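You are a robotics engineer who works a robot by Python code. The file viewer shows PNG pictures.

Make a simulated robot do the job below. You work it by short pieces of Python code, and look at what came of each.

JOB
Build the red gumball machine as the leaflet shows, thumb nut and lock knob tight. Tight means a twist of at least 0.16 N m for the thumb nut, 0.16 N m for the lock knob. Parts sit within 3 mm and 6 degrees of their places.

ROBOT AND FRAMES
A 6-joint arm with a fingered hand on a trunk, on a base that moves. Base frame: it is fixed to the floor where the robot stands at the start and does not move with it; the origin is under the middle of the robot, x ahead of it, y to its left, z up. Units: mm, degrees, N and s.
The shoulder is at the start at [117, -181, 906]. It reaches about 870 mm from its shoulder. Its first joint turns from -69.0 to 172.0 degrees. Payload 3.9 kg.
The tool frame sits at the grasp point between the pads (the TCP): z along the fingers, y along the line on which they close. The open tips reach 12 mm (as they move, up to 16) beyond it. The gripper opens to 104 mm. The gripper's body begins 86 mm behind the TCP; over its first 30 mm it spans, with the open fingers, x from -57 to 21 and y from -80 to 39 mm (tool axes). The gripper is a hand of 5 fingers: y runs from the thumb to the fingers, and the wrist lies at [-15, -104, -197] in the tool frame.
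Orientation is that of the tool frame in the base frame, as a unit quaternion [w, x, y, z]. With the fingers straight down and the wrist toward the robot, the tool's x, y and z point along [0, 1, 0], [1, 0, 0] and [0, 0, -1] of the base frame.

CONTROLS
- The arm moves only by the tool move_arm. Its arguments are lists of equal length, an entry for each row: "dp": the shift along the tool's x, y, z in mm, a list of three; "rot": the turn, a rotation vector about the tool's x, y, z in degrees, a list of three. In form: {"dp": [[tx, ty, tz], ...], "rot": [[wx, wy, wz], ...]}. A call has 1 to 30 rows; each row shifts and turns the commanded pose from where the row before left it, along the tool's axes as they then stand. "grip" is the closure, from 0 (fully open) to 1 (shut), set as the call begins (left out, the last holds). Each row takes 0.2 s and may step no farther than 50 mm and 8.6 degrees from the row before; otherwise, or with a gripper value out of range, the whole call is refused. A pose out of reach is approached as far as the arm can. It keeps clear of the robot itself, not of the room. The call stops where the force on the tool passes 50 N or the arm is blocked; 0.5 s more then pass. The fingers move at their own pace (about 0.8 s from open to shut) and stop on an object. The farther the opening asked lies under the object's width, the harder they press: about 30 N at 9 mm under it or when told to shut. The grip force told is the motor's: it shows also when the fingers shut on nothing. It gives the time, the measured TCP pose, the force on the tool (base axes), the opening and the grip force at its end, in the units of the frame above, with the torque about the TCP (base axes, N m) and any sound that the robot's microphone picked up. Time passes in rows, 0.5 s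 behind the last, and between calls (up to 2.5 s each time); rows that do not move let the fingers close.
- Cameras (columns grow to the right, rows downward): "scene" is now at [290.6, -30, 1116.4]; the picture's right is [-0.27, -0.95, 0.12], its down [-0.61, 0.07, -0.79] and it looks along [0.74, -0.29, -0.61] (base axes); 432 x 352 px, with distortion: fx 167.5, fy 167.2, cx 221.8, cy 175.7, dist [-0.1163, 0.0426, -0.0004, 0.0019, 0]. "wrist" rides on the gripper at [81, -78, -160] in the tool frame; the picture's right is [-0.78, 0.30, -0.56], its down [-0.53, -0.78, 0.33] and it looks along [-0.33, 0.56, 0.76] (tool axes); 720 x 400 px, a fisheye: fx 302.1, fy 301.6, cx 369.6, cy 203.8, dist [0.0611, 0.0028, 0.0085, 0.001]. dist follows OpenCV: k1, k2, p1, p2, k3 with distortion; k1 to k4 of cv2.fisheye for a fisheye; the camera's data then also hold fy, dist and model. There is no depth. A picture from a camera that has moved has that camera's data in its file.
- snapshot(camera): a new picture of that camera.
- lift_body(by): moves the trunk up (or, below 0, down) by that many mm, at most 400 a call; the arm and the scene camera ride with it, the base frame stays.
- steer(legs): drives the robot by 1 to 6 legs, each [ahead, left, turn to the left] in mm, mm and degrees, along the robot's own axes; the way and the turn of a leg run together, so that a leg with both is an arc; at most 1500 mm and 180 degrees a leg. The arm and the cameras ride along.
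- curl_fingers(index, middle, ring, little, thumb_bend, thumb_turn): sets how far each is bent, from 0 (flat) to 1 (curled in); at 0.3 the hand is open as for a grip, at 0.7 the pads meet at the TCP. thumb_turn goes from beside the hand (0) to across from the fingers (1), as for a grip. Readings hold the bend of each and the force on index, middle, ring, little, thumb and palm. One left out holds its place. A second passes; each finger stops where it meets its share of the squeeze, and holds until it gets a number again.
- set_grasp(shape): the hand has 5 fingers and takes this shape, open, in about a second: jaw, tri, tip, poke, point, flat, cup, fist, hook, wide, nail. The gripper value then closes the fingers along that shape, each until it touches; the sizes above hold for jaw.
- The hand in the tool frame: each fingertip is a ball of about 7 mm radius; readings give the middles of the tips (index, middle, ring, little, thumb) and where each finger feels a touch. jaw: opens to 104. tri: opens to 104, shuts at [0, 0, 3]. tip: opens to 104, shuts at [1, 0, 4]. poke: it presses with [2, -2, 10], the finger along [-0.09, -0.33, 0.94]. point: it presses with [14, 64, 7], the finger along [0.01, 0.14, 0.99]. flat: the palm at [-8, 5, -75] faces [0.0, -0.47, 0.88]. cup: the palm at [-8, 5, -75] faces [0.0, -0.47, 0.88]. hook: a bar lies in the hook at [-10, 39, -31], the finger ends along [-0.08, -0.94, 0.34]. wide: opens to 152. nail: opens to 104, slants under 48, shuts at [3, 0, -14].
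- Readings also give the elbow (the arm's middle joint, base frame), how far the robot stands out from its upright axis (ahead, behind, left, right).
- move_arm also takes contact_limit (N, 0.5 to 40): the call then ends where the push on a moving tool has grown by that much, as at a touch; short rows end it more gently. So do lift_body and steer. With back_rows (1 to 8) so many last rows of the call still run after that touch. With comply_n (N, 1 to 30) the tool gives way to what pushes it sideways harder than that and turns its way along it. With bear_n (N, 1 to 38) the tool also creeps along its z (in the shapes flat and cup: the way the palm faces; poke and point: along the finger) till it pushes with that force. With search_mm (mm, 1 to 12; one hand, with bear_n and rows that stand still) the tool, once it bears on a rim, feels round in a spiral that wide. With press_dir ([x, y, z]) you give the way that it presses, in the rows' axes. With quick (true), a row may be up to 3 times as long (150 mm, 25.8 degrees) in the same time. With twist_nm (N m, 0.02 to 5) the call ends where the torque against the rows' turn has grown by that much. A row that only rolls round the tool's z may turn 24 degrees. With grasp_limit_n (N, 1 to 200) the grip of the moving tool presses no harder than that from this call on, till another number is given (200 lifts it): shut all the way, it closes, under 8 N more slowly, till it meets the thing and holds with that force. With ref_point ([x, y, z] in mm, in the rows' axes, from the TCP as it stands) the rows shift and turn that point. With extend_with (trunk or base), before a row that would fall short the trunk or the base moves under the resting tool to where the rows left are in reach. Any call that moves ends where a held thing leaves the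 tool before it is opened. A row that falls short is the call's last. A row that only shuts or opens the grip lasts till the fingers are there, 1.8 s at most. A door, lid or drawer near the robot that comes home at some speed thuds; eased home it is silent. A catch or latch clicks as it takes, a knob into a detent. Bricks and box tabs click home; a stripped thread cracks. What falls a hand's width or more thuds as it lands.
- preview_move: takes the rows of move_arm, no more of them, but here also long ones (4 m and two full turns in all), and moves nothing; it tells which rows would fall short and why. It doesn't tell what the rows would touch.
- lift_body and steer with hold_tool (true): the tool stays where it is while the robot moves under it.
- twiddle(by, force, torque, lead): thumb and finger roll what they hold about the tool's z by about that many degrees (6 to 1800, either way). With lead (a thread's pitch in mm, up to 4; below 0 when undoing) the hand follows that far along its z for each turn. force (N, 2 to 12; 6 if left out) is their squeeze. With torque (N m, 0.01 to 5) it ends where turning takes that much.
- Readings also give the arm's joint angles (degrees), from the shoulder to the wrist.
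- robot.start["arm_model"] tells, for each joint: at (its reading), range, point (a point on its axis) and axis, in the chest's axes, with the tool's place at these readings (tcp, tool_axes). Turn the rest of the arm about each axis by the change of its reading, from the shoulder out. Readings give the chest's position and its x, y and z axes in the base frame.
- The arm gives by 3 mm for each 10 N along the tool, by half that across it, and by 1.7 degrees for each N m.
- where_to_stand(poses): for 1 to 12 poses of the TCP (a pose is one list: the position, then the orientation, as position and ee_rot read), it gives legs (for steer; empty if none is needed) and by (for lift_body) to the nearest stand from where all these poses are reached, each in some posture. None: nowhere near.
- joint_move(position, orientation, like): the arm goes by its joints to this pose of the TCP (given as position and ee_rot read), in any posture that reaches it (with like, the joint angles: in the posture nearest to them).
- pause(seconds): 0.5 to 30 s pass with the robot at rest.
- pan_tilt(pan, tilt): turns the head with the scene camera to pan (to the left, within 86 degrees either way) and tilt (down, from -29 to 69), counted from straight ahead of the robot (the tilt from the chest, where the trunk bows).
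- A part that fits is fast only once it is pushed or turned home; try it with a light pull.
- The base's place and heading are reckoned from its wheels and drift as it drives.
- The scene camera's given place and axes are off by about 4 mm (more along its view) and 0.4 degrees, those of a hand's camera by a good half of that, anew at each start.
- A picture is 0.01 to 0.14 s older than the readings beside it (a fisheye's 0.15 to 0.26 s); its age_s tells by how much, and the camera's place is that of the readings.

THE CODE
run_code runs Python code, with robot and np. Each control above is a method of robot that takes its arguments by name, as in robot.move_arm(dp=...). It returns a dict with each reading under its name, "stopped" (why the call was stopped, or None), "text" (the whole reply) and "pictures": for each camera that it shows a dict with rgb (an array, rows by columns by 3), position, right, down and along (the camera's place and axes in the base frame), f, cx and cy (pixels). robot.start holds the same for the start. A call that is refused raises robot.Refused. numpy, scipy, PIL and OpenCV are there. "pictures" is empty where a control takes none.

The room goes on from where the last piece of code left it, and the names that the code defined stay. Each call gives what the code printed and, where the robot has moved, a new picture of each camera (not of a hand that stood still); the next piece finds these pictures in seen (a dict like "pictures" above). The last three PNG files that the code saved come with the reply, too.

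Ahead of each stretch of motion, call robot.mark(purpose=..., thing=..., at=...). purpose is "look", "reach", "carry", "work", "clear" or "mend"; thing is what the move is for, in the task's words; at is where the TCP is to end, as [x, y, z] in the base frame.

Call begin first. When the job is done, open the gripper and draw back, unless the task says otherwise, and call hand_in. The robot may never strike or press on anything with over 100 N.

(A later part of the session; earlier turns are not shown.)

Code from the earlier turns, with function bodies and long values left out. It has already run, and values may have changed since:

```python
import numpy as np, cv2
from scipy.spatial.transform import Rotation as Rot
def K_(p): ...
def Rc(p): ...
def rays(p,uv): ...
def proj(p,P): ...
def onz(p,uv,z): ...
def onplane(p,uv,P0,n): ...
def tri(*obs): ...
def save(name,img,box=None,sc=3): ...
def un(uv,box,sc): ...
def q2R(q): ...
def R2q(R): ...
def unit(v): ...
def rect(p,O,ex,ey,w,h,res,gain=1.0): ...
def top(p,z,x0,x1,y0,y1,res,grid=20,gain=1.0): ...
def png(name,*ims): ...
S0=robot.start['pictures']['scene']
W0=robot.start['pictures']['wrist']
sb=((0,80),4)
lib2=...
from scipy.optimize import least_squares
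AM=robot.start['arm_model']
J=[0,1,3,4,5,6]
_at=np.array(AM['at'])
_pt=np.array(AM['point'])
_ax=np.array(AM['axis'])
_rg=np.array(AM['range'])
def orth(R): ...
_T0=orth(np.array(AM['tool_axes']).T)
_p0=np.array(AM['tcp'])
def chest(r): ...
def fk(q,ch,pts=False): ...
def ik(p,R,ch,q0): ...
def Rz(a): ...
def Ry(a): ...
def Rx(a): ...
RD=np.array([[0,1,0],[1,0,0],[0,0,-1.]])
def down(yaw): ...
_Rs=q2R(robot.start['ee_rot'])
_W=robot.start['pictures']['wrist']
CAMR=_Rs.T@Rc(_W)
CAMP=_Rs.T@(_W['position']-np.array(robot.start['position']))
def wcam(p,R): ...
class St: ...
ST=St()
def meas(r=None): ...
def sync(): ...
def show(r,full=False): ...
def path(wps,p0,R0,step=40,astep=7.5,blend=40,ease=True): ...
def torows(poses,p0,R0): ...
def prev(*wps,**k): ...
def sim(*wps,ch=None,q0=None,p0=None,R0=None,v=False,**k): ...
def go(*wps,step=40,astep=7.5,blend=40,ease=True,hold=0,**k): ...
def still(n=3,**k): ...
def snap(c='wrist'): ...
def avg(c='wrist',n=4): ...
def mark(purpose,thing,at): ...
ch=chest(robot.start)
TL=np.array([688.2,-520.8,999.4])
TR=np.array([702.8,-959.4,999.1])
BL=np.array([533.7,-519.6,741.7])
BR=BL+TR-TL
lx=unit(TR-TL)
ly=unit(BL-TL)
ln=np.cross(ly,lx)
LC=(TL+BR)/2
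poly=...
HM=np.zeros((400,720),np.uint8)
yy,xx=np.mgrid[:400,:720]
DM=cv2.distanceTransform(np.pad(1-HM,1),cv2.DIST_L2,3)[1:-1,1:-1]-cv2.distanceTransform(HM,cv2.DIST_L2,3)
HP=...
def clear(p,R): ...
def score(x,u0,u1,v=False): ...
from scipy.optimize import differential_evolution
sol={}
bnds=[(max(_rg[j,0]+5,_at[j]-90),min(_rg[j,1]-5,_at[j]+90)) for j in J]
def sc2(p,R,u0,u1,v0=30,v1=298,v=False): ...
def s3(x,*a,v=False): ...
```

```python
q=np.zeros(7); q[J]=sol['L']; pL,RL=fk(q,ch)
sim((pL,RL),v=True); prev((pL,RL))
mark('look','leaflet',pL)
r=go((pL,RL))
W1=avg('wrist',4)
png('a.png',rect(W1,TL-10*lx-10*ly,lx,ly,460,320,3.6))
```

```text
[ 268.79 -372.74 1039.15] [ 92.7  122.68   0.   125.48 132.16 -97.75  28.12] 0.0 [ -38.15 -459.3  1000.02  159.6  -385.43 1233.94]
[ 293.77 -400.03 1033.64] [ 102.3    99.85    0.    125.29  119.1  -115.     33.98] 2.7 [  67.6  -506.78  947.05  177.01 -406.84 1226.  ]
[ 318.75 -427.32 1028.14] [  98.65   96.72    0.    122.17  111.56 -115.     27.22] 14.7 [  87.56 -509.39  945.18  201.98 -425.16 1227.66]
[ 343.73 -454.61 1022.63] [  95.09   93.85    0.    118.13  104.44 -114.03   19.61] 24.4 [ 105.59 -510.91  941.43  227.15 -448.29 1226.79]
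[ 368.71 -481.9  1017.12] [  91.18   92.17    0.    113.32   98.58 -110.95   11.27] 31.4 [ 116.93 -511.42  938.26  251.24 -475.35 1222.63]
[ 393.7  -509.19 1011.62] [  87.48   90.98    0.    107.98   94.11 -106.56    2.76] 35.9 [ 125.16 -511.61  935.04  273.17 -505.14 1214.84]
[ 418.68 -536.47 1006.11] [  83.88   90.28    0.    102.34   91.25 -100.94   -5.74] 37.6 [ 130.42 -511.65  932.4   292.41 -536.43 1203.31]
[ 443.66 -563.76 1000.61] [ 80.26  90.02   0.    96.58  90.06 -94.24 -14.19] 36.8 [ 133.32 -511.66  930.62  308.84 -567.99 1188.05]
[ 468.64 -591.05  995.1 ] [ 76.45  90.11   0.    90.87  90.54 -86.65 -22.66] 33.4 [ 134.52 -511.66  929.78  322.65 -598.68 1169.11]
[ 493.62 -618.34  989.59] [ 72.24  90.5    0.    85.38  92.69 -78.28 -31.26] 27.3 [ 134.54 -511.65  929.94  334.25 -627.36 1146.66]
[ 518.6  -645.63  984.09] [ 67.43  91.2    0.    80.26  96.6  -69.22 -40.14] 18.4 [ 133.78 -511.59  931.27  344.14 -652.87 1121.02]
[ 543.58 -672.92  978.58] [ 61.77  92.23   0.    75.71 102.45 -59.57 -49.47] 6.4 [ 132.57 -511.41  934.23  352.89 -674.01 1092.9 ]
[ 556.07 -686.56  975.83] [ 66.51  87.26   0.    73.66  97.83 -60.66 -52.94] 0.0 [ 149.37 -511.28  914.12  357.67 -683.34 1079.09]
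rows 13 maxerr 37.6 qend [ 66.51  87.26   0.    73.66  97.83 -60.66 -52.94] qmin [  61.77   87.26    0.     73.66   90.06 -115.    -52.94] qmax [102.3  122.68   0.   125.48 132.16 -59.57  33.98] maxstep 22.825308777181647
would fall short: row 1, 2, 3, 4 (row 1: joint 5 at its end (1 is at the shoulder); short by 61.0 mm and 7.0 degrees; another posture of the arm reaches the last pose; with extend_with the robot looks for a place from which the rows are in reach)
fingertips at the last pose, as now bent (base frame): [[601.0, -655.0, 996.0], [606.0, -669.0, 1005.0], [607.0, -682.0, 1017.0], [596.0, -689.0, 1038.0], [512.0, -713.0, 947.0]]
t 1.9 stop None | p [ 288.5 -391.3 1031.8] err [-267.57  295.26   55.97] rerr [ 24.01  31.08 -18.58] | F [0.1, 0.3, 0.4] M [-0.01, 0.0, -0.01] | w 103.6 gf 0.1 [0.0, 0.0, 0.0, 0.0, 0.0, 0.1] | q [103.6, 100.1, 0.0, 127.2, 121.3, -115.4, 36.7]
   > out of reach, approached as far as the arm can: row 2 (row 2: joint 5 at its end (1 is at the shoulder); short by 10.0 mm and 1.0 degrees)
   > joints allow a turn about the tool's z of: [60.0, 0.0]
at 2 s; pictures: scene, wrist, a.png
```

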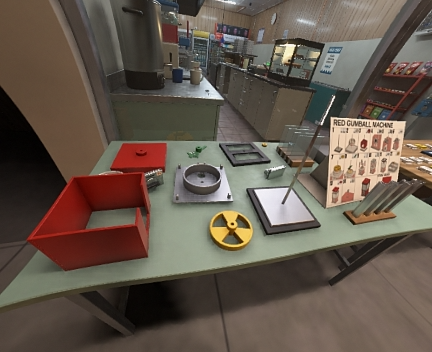

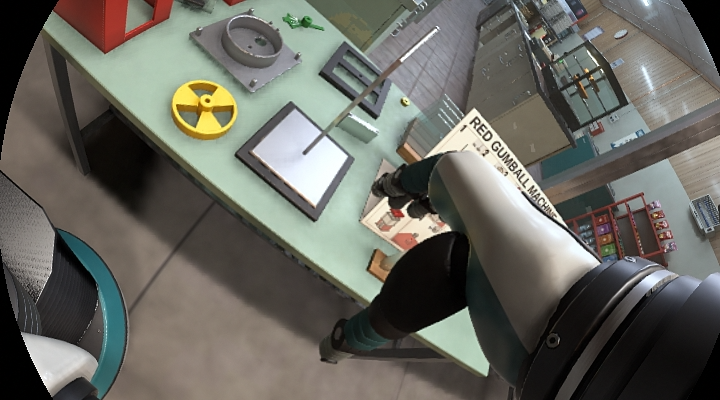

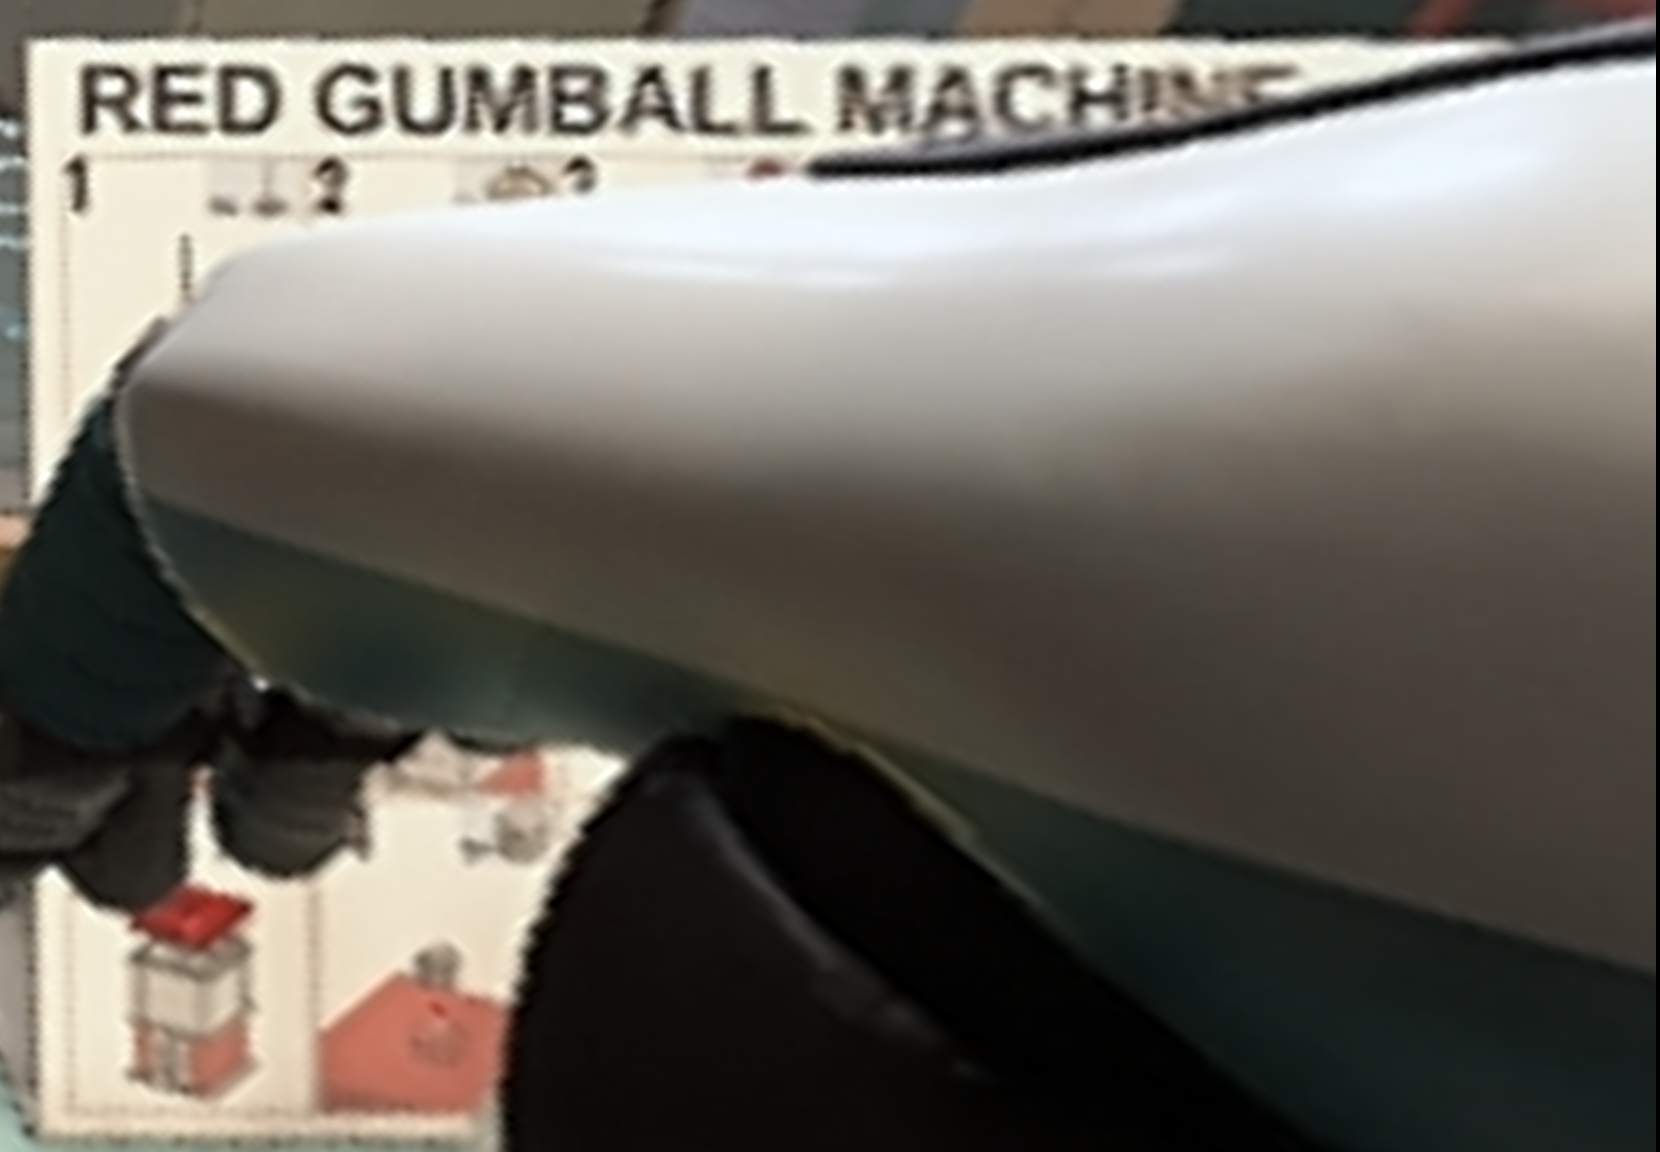

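```python
sync()
lib3=r'''
def go(*wps,step=40,astep=7.5,blend=40,ease=True,hold=0,check=True,poses=None,**k):
    if poses is None: poses=path(wps,ST.p,ST.R,step,astep,blend,ease)
    poses=poses+[poses[-1]]*hold
    while poses:
        a,poses=poses[:30],poses[30:]
        dp,rot=torows(a,ST.p,ST.R)
        if check and 'extend_with' not in k:
            t=robot.preview_move(dp=dp,rot=rot)['text']
            if 'would fall short' in t: raise RuntimeError(t)
        r=robot.move_arm(dp=dp,rot=rot,**k); ST.p,ST.R=a[-1]; show(r)
        if 'out of reach' in r['text']: sync(); raise RuntimeError('short')
        if r['stopped'] or any(x in k for x in('bear_n','comply_n')):
            sync()
            if r['stopped']: break
    return r
def jm(p,R,like=None):
    k={} if like is None else {'like':[float(v) for v in like]}
    r=robot.joint_move(position=[float(v) for v in p],orientation=R2q(R),**k); ST.p,ST.R=np.array(p,float),R; return show(r)
'''
open('lib3.py','w').write(lib3); exec(lib3)
ch=chest(ST.r); q0=np.array(ST.r['joint angles'])
qa,e=ik(pL,RL,ch,[60,95,0,73,103,-57,-55]); print(qa,e)
for t in np.linspace(0,1,9):
    p,R=fk(q0+(qa-q0)*t,ch); print(p,round(clear(p,R)))
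```

```text
[ 65.03  88.26   0.    73.75  99.26 -59.56 -53.09] 7.201067005609416e-11
[ 287.09 -389.09 1031.42] 213
[ 323.91 -400.2  1046.81] 183
[ 363.42 -418.58 1058.4 ] 149
[ 404.46 -444.82 1064.57] 122
[ 445.31 -479.18 1063.8 ] 113
[ 483.69 -521.53 1054.86] 125
[ 516.87 -571.16 1037.04] 103
[ 541.93 -626.79 1010.39] 76
[ 556.07 -686.56  975.83] 45
at 2 s; pictures: none, as the robot has not moved
```

```python
mark('look','leaflet',pL)
r=jm(pL,RL,qa)
W1=avg('wrist',4)
png('a.png',rect(W1,TL-10*lx-10*ly,lx,ly,460,320,3.6))
```

```text
t 7.1 stop None | p [ 556.6 -687.2  975.8] err [ 0.53 -0.64 -0.03] rerr [0.02 0.22 0.04] | F [-0.7, -0.2, 0.1] M [-0.03, 0.01, 0.0] | w 103.7 gf 0.0 [0.0, 0.1, 0.0, 0.0, 0.0, 0.0] | q [38.6, 97.2, 0.0, 51.7, -41.6, 52.2, 94.1]
at 7 s; pictures: scene, wrist, a.png
```

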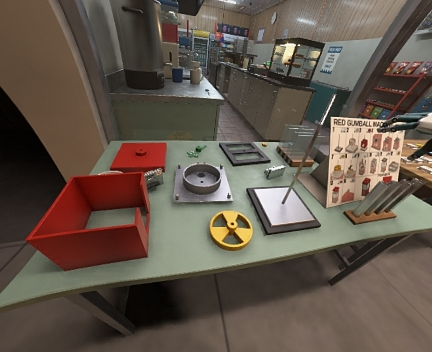

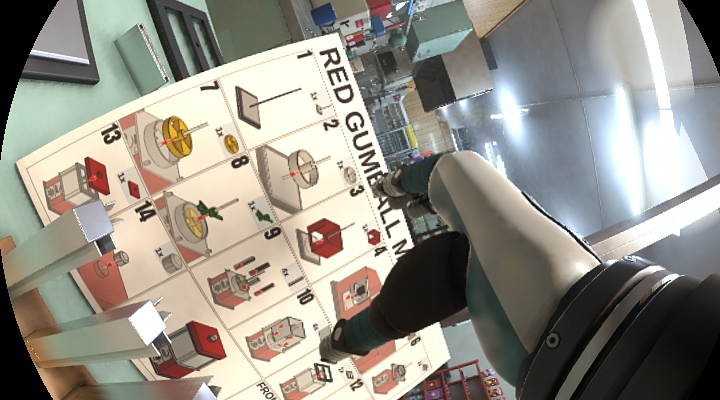

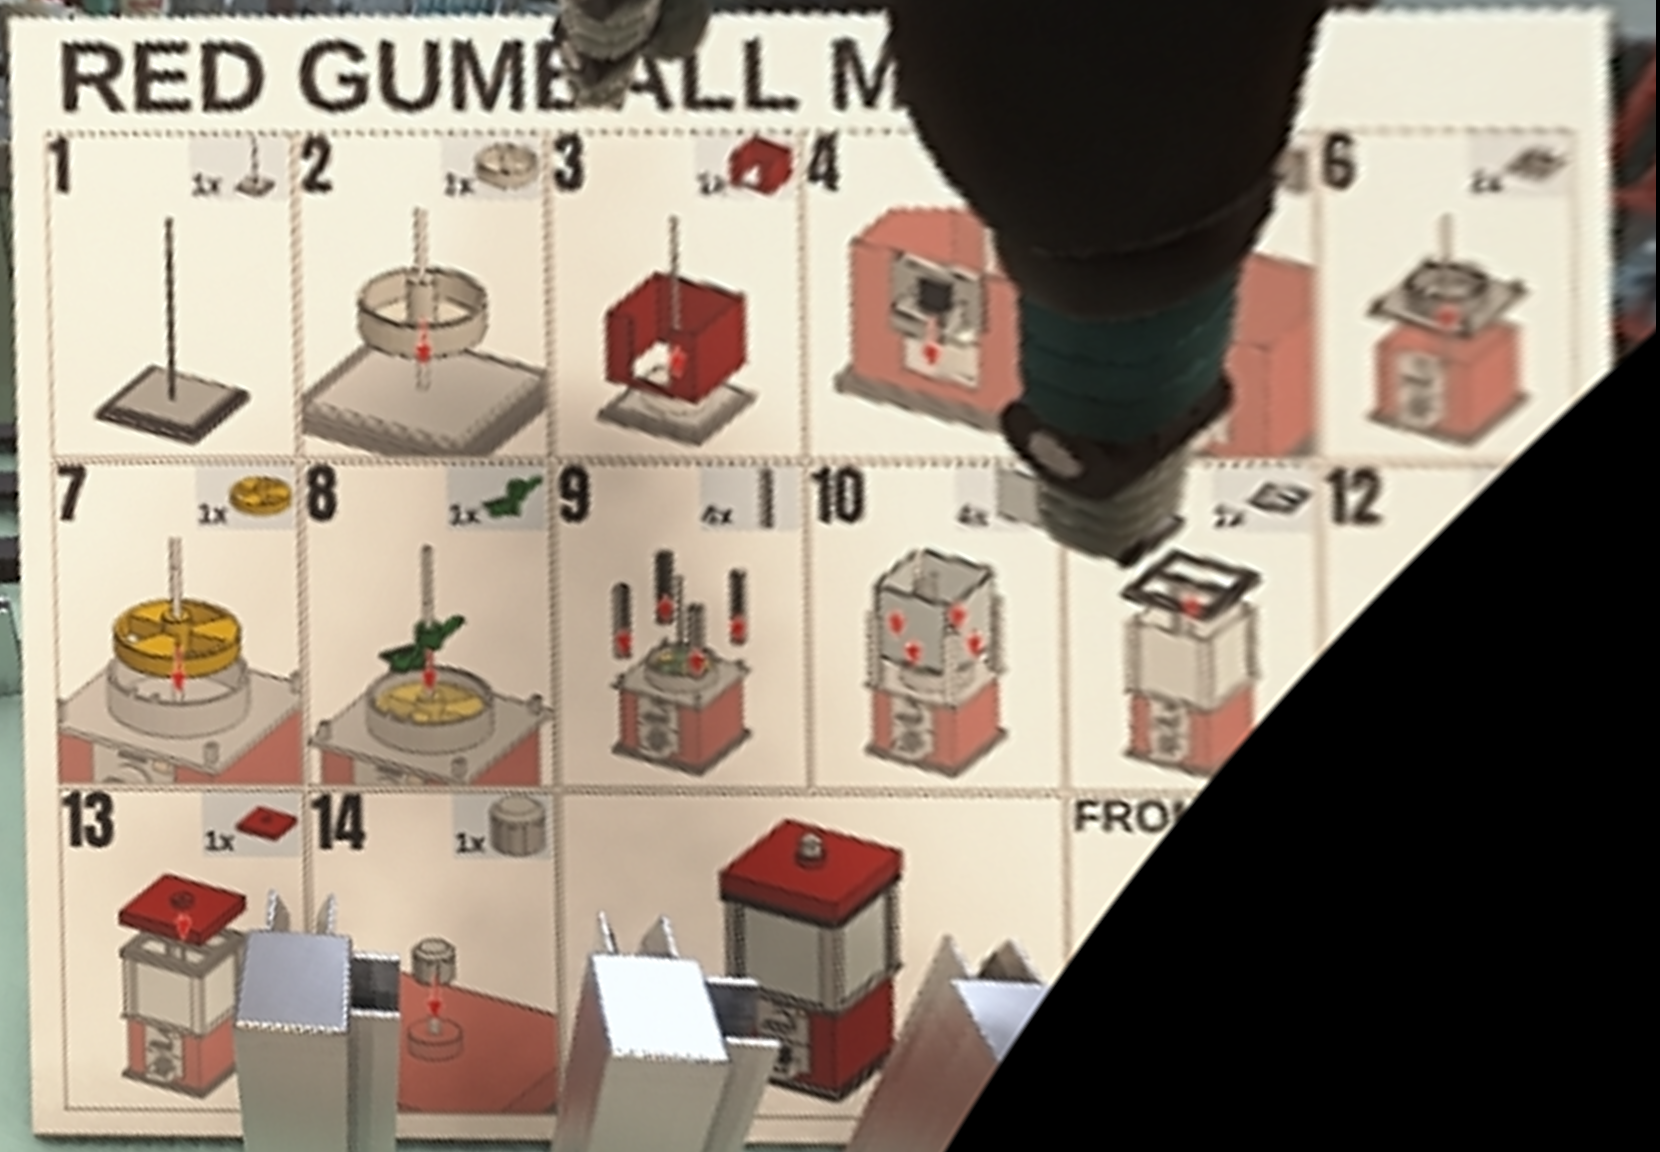

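```python
W1=avg('wrist',8)
png('a.png',rect(W1,TL+0*lx+22*ly,lx,ly,215,100,8))
png('b.png',rect(W1,TL+0*lx+115*ly,lx,ly,215,100,8))
save('c.png',W1,(0,150,330,400),5)
ch=chest(ST.r); print(ch)
```

```text
(array([ 81.6,  -2.4, 923.9]), array([[ 0.91,  0.  ,  0.42],
       [ 0.  ,  1.  , -0.  ],
       [-0.42,  0.  ,  0.91]]))
at 7 s; pictures: a.png, b.png, c.png
```

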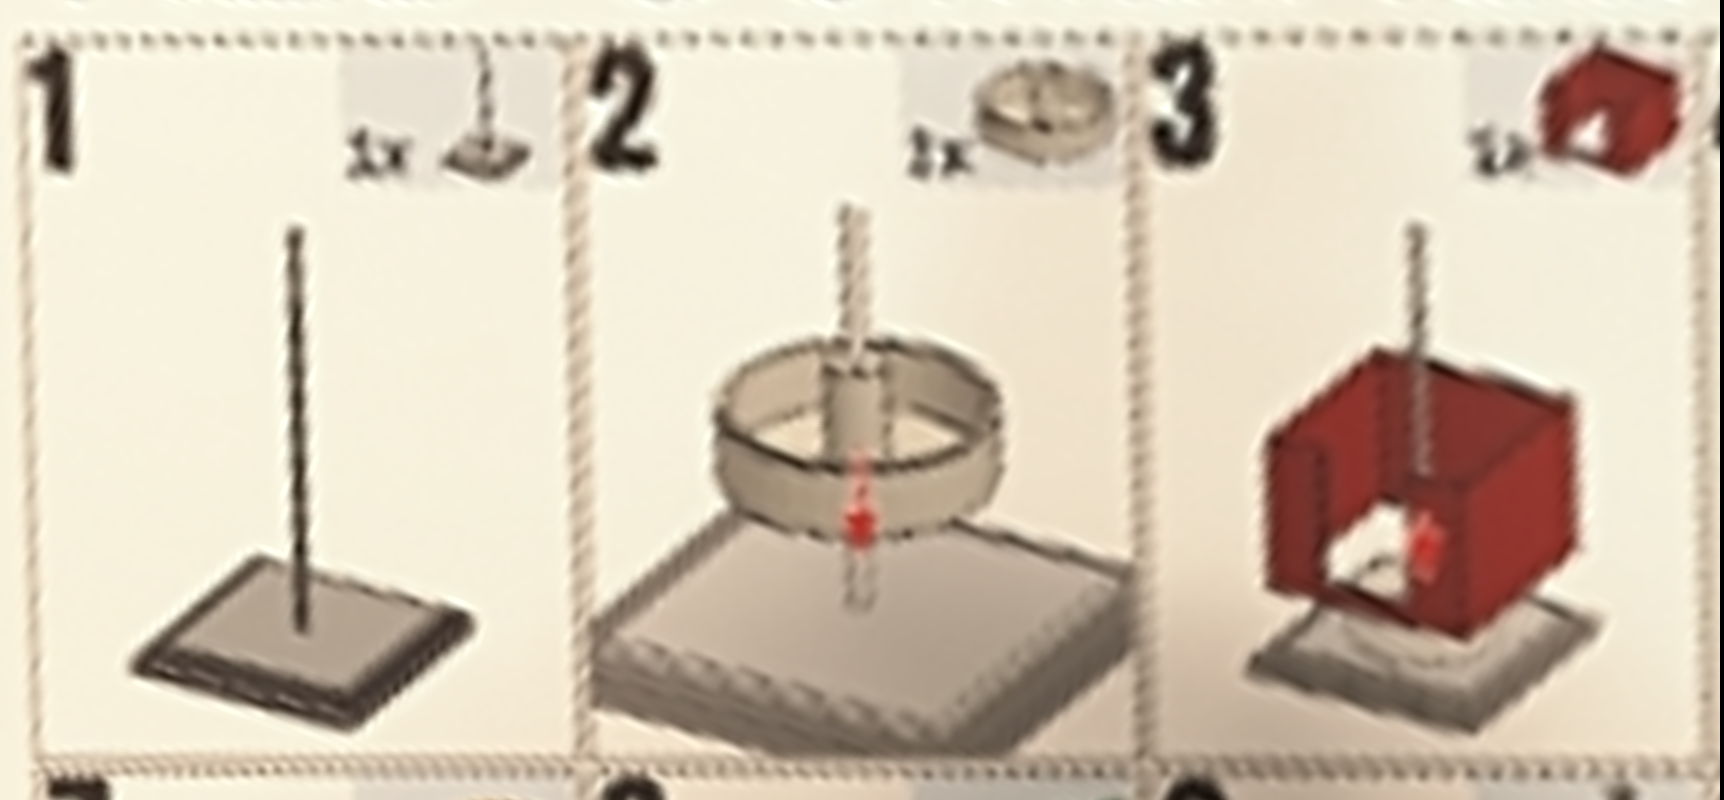

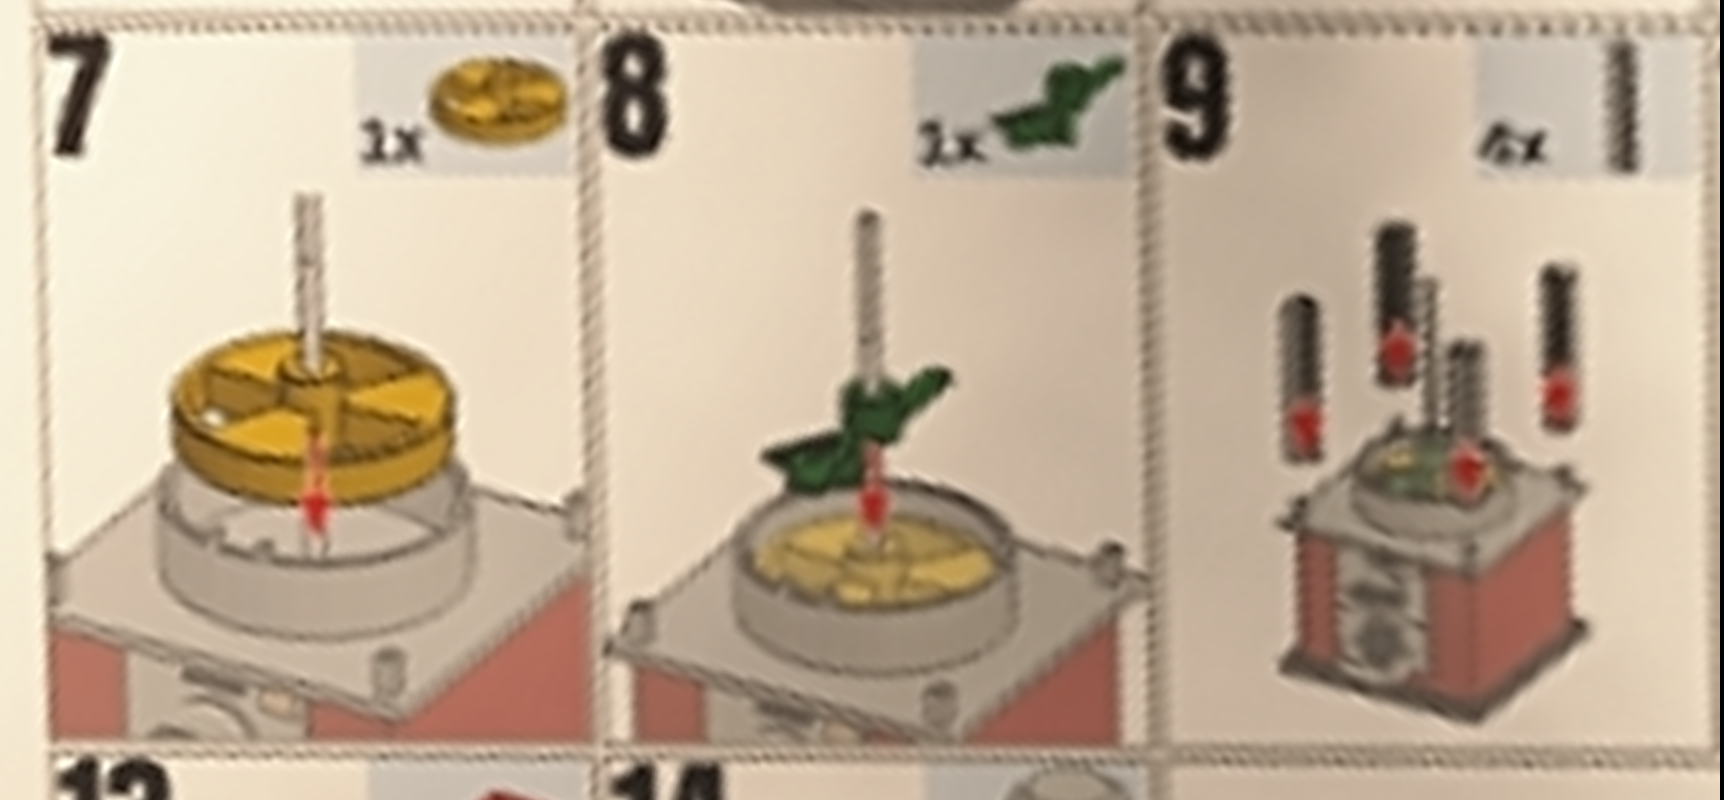

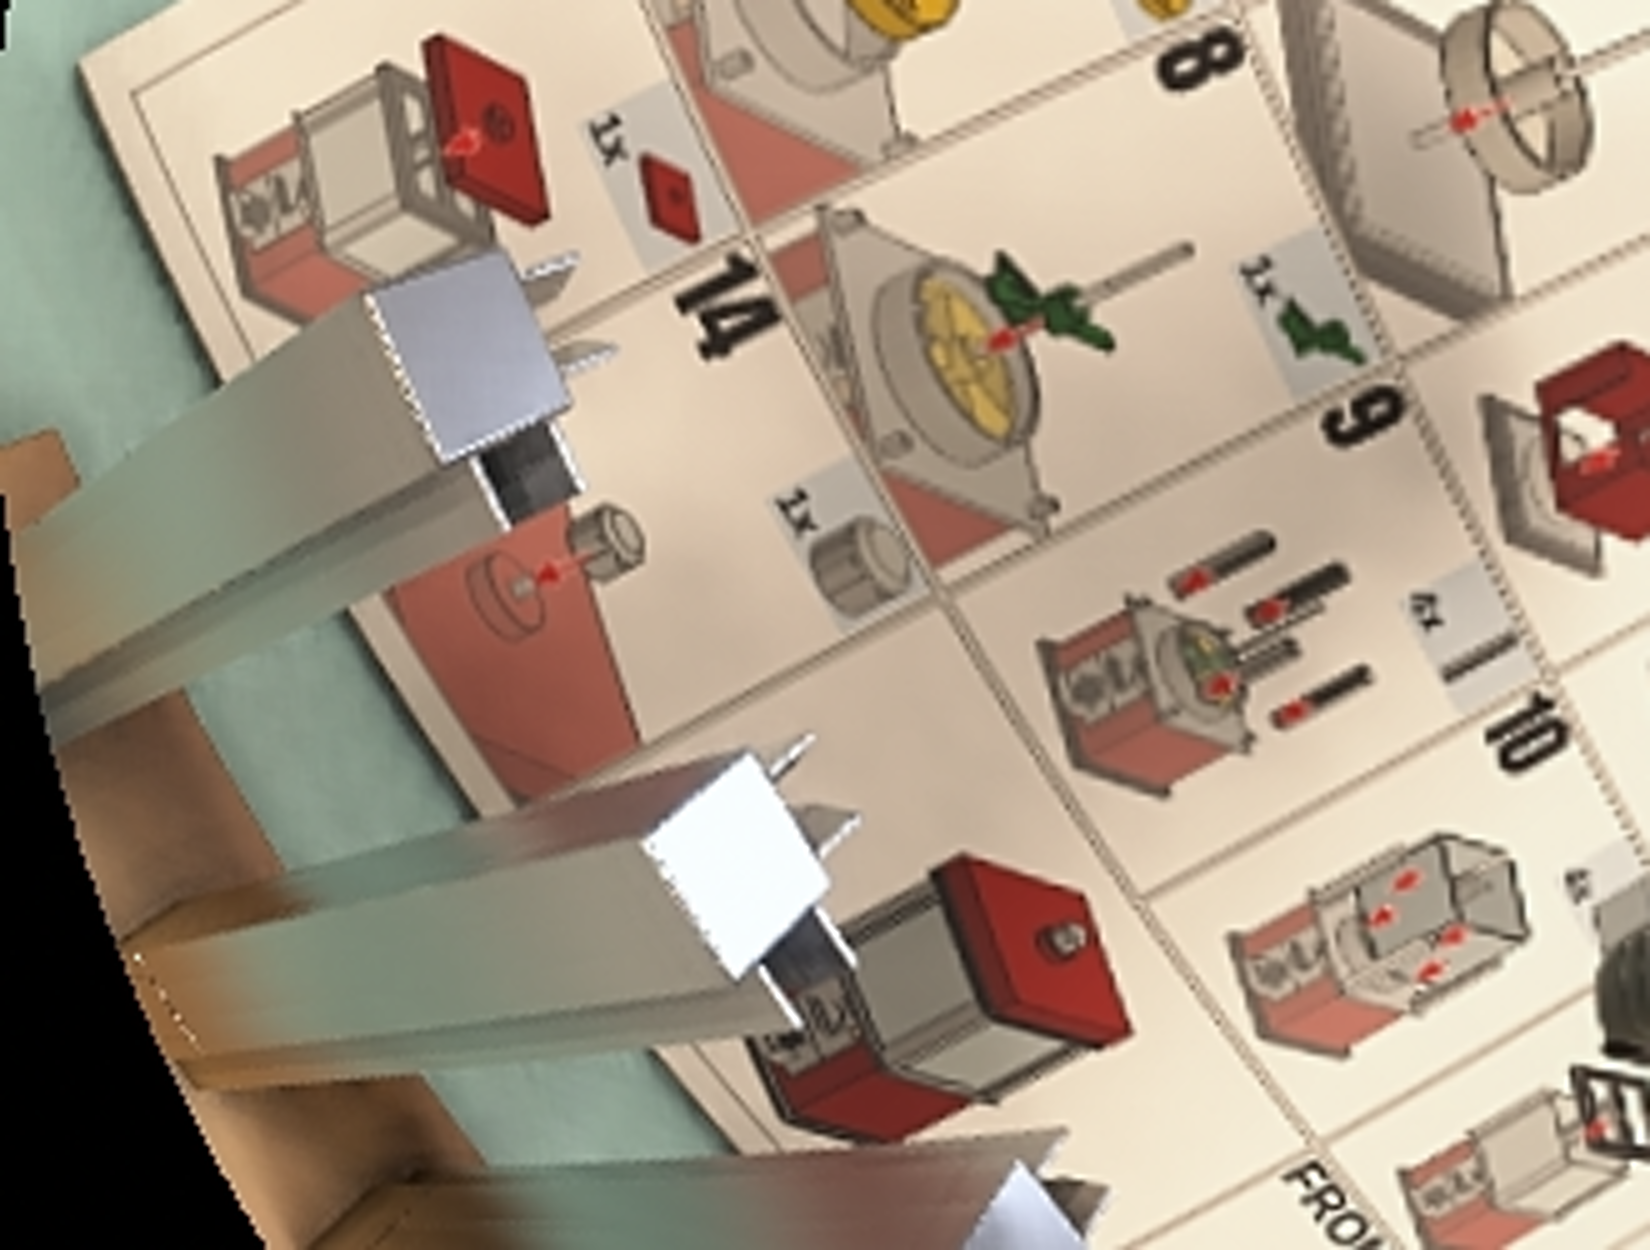

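```python
qc=np.array(ST.r['joint angles'])
def s4(x,*a,v=False):
    q=np.zeros(7); q[J]=x; p,R=fk(q,ch)
    return sc2(p,R,*a,v=v)+0.002*np.linalg.norm(x-qc[J])+0.03*max(0,45-clear(p,R))
b2=[(max(_rg[j,0]+5,qc[j]-60),min(_rg[j,1]-5,qc[j]+60)) for j in J]
for seed in (1,2):
    r=differential_evolution(s4,b2,args=(215,430),maxiter=200,popsize=12,seed=seed,tol=1e-4,polish=False); print(r.fun,r.x); s4(r.x,215,430,v=True); sol['R2',seed]=r.x
    q=np.zeros(7); q[J]=r.x
    print([round(clear(*fk(qc+(q-qc)*t,ch))) for t in np.linspace(0,1,9)])
    sim(fk(q,ch))
```

```text
-0.7858820354173554 [ 41.11  81.29  26.67 -34.17  24.62 122.89]
p [ 477.2  -895.89  861.98] cam [ 388.78 -742.19  938.69] res 0.5606070846742708 1.0261648259488463 m 4.107900142669678 cl 56.920633074276466 
 [[ 0.61  0.38  0.69]
 [ 0.72 -0.63 -0.3 ]
 [ 0.32  0.68 -0.66]]
[44, 32, 19, 6, 21, 21, 21, 38, 57]
rows 11 maxerr 14.1 qend [ 41.11  81.29   0.    26.67 -34.17  24.62 122.89] qmin [ 35.24  81.29   0.    26.67 -61.71  24.62  96.53] qmax [ 57.29  94.6    0.    50.56 -26.48  55.5  122.89] maxstep 16.32708763367914
-0.7856189497596424 [ 41.68  81.9   26.62 -37.5   24.99 125.34]
p [ 476.84 -895.47  865.96] cam [ 390.12 -741.35  943.76] res 0.5669263007726693 1.0251810790646718 m 4.107900142669678 cl 56.49425909790275 
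 [[ 0.62  0.39  0.68]
 [ 0.72 -0.62 -0.3 ]
 [ 0.31  0.68 -0.67]]
[44, 32, 19, 7, 22, 24, 22, 38, 56]
rows 11 maxerr 13.9 qend [ 28.3   84.9    0.    30.62 -19.4   21.07 119.92] qmin [ 28.3   83.61   0.    28.96 -62.06  21.07  96.55] qmax [ 57.44  94.67   0.    50.57 -19.4   55.53 120.97] maxstep 16.71418701933103
at 7 s; pictures: none, as the robot has not moved
```

```python
print(ST.r['elbow'],ST.r['stands out'],ST.r['robot x, y, heading']); print(fk(qc,ch,True)[2])
print(onz(S0,[(330,285),(134,335)],0))
print(onz(W0,[(118,178)],0))
png('a.png',top(W0,0,-300,1100,-1300,700,0.7,100,1.5))
png('b.png',top(S0,0,-300,1400,-1600,900,0.6,100,1.5))
```

```text
[136.0, -511.3, 954.7] [618.0, 284.0, 284.0, 777.0] [0.8, -3.7, -0.0]
[[ 117.43 -112.46  905.82]
 [ 117.41 -182.16  905.83]
 [ 136.3  -510.47  953.1 ]
 [ 189.56 -593.45  977.2 ]
 [ 357.01 -682.59 1078.63]
 [ 409.32 -681.53 1061.69]]
[[ 417.49 -964.25    0.  ]
 [ 485.72  221.03    0.  ]]
[486.11 201.24   0.  ]
at 7 s; pictures: a.png, b.png
```

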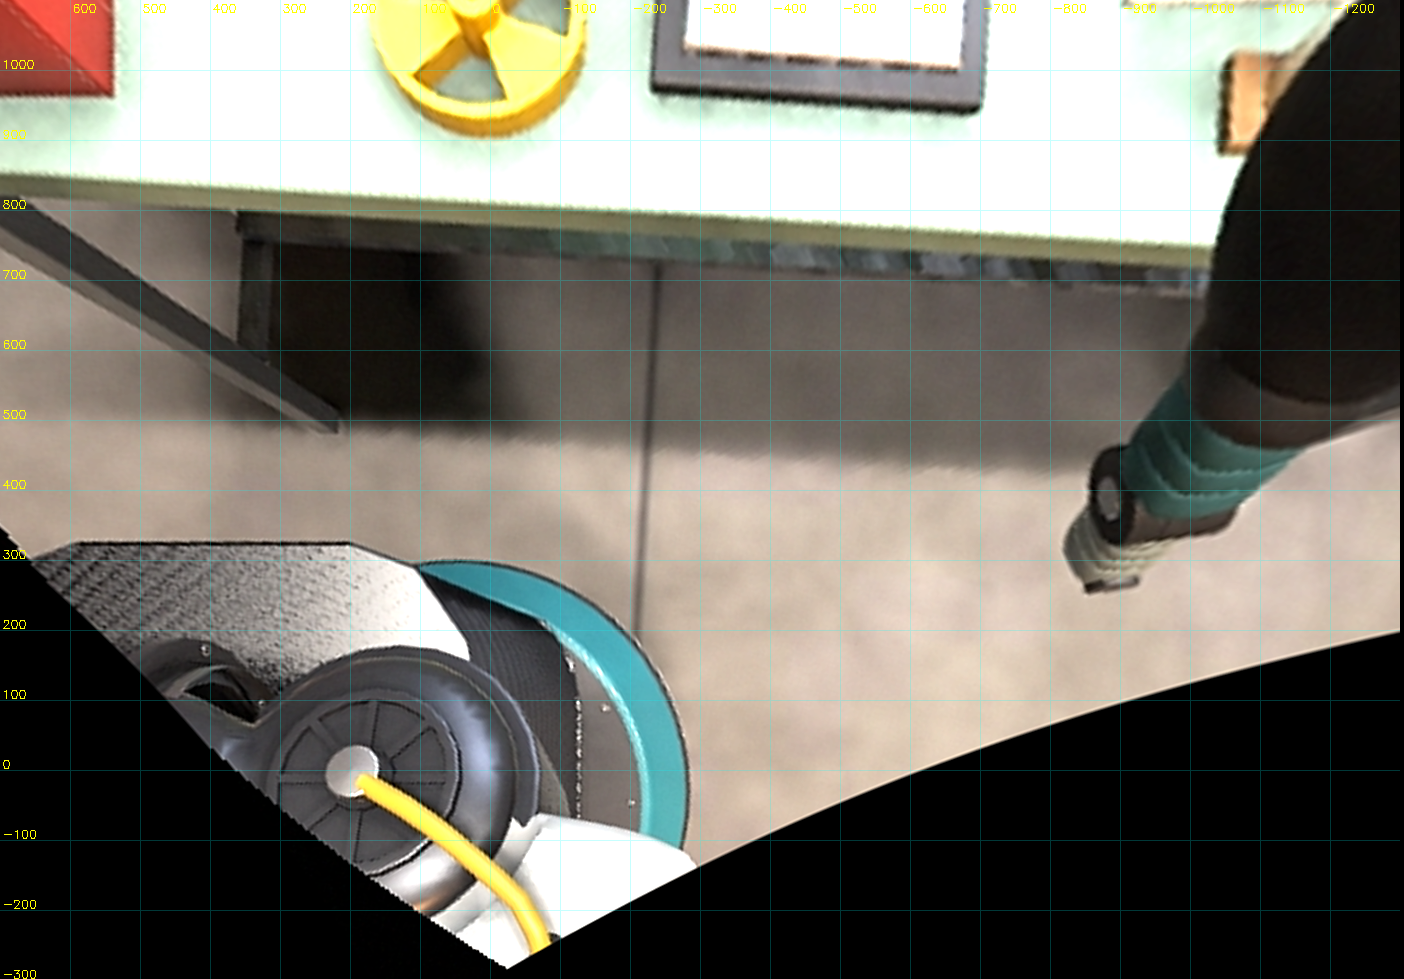

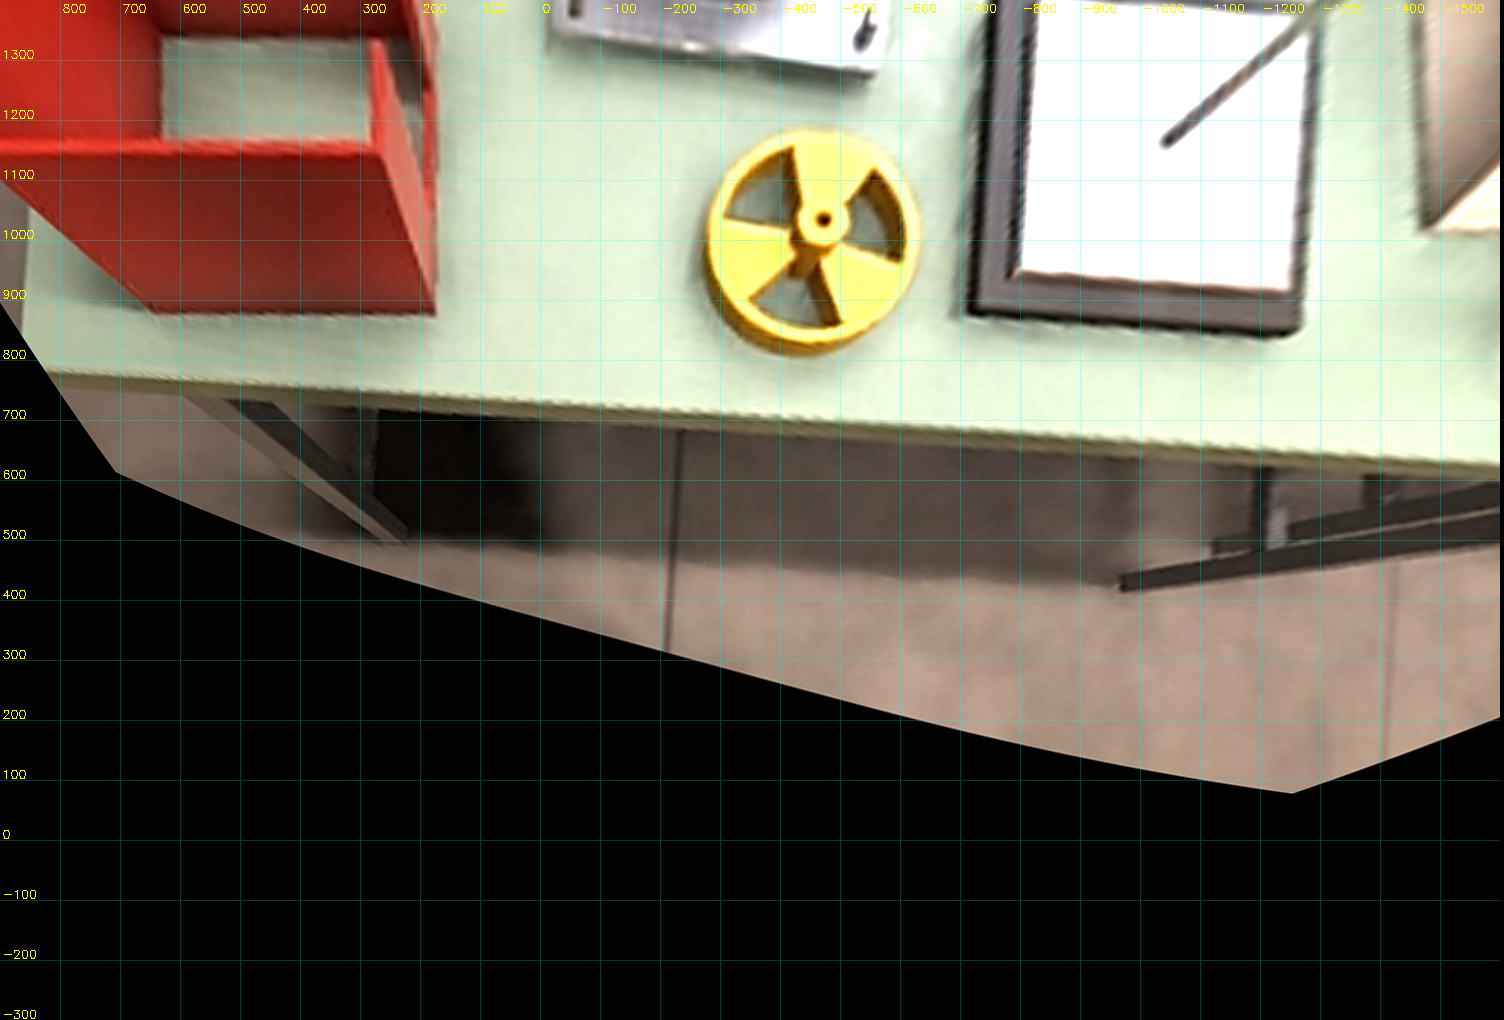

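```python
lib4=r'''
def steer(legs,**k):
    r=robot.steer(legs=legs,**k); ST.r=r; sync(); show(r); print('   base',r['robot x, y, heading'],'chest',r['chest position'],'out',r['stands out']); return r
def lift(by,**k):
    r=robot.lift_body(by=by,**k); ST.r=r; sync(); show(r); print('   chest',r['chest position'],r['chest axes'],r['trunk travel left (down, up)']); return r
'''
open('lib4.py','w').write(lib4); exec(lib4)
S1=avg('scene',4)
mark('look','leaflet',ST.p+[0,-195,0])
steer([[0,-195,0]])
W2=avg('wrist',8); S2=avg('scene',4)
png('a.png',rect(W2,TL+140*lx-10*ly,lx,ly,310,330,4.5))
```

```text
t 9.1 stop None | p [ 557.1 -877.5  975.5] err [0. 0. 0.] rerr [0. 0. 0.] | F [-0.3, -0.6, -0.5] M [0.01, -0.01, 0.02] | w 103.7 gf 0.1 [0.0, 0.1, 0.0, 0.1, 0.1, 0.1] | q [38.5, 97.3, 0.0, 51.7, -41.3, 52.1, 94.0]
   base [-2.1, -191.4, 0.0] chest [80.9, -194.3, 924.3] out [618.0, 284.0, 284.0, 777.0]
at 9 s; pictures: scene, wrist, a.png
```

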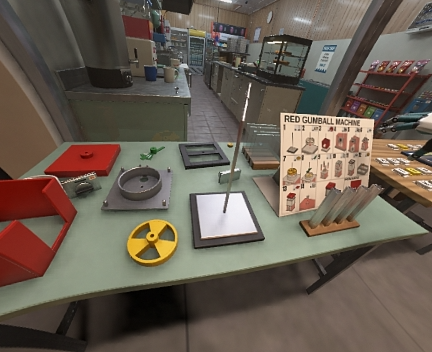

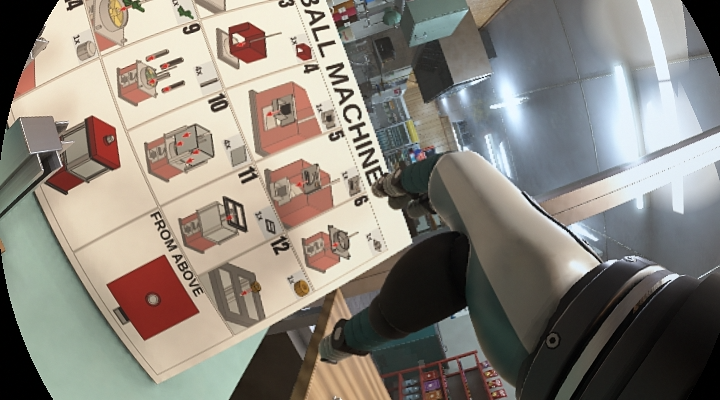

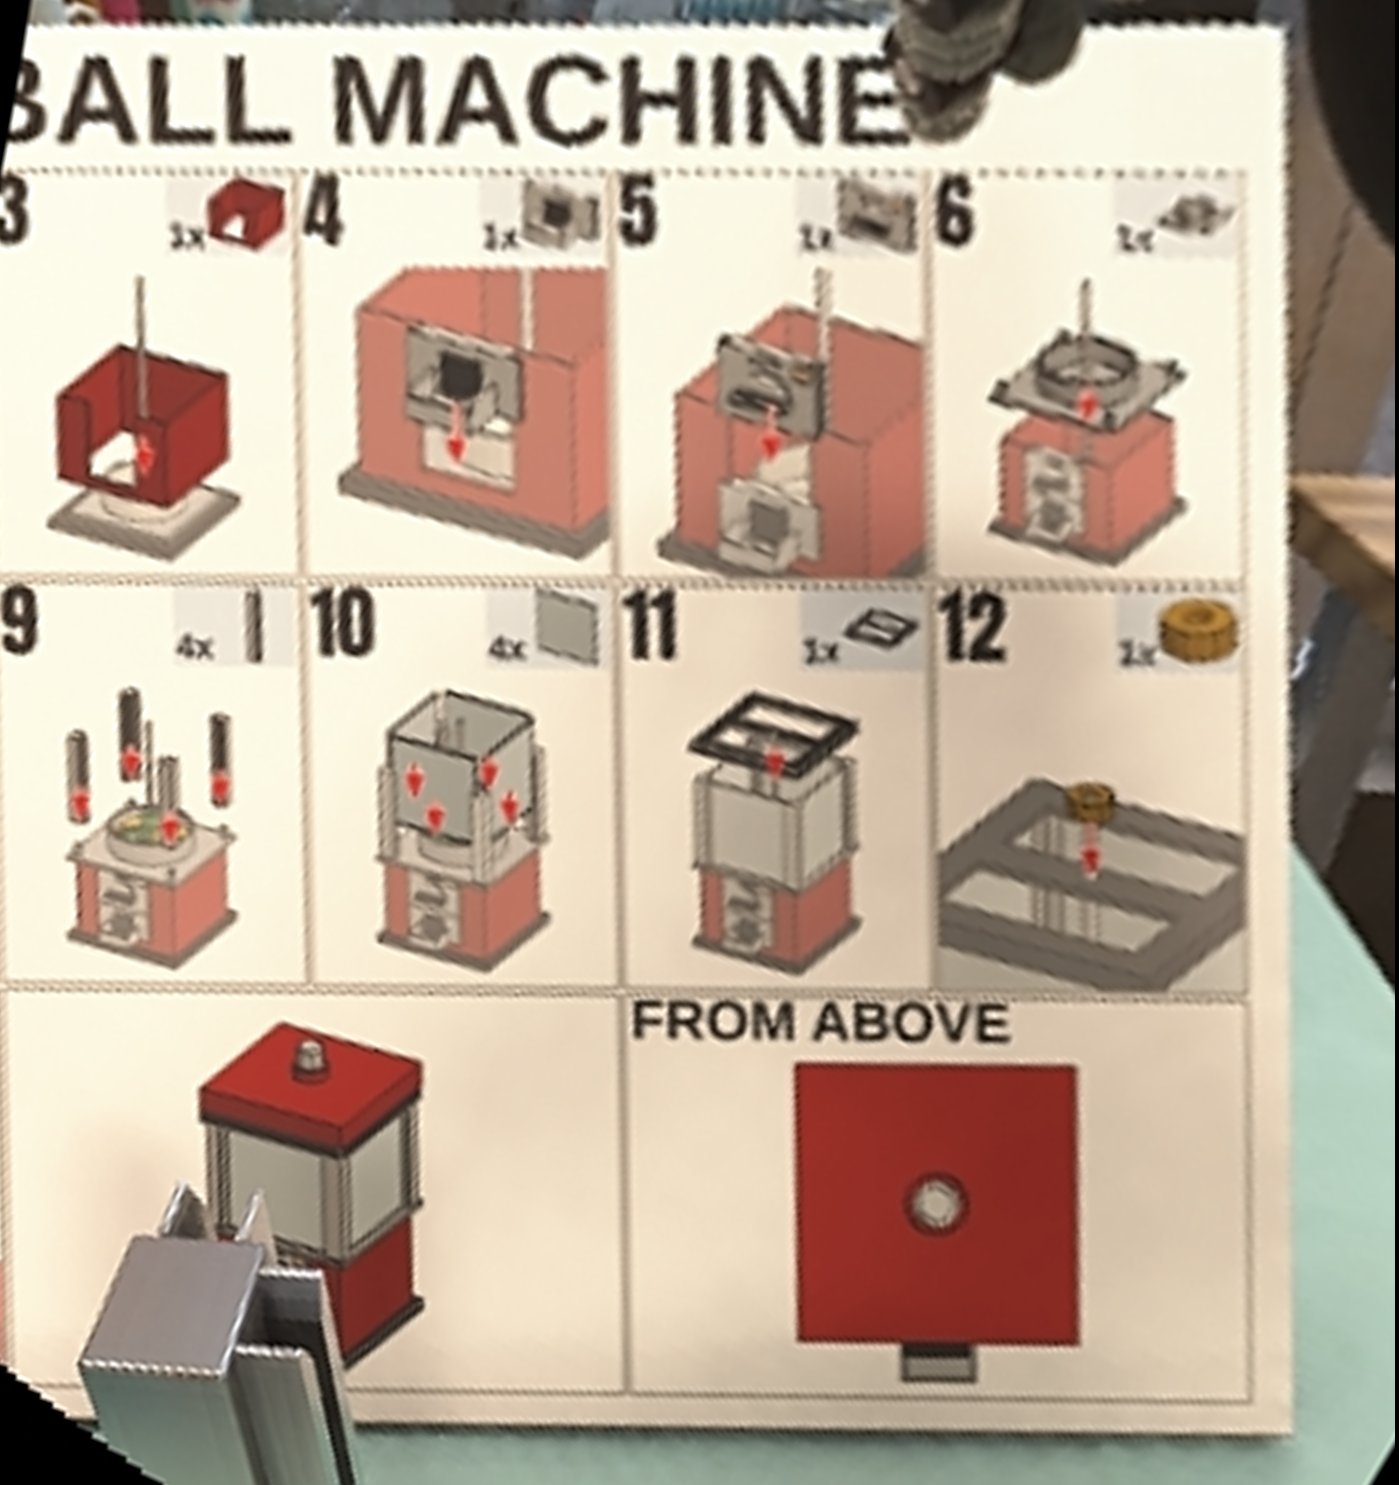

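```python
png('a.png',rect(W2,TL+200*lx+22*ly,lx,ly,225,100,8))
png('b.png',rect(W2,TL+200*lx+115*ly,lx,ly,225,100,8))
save('c.png',S2,(0,110,300,290),6)
```

```text
at 9 s; pictures: a.png, b.png, c.png
```

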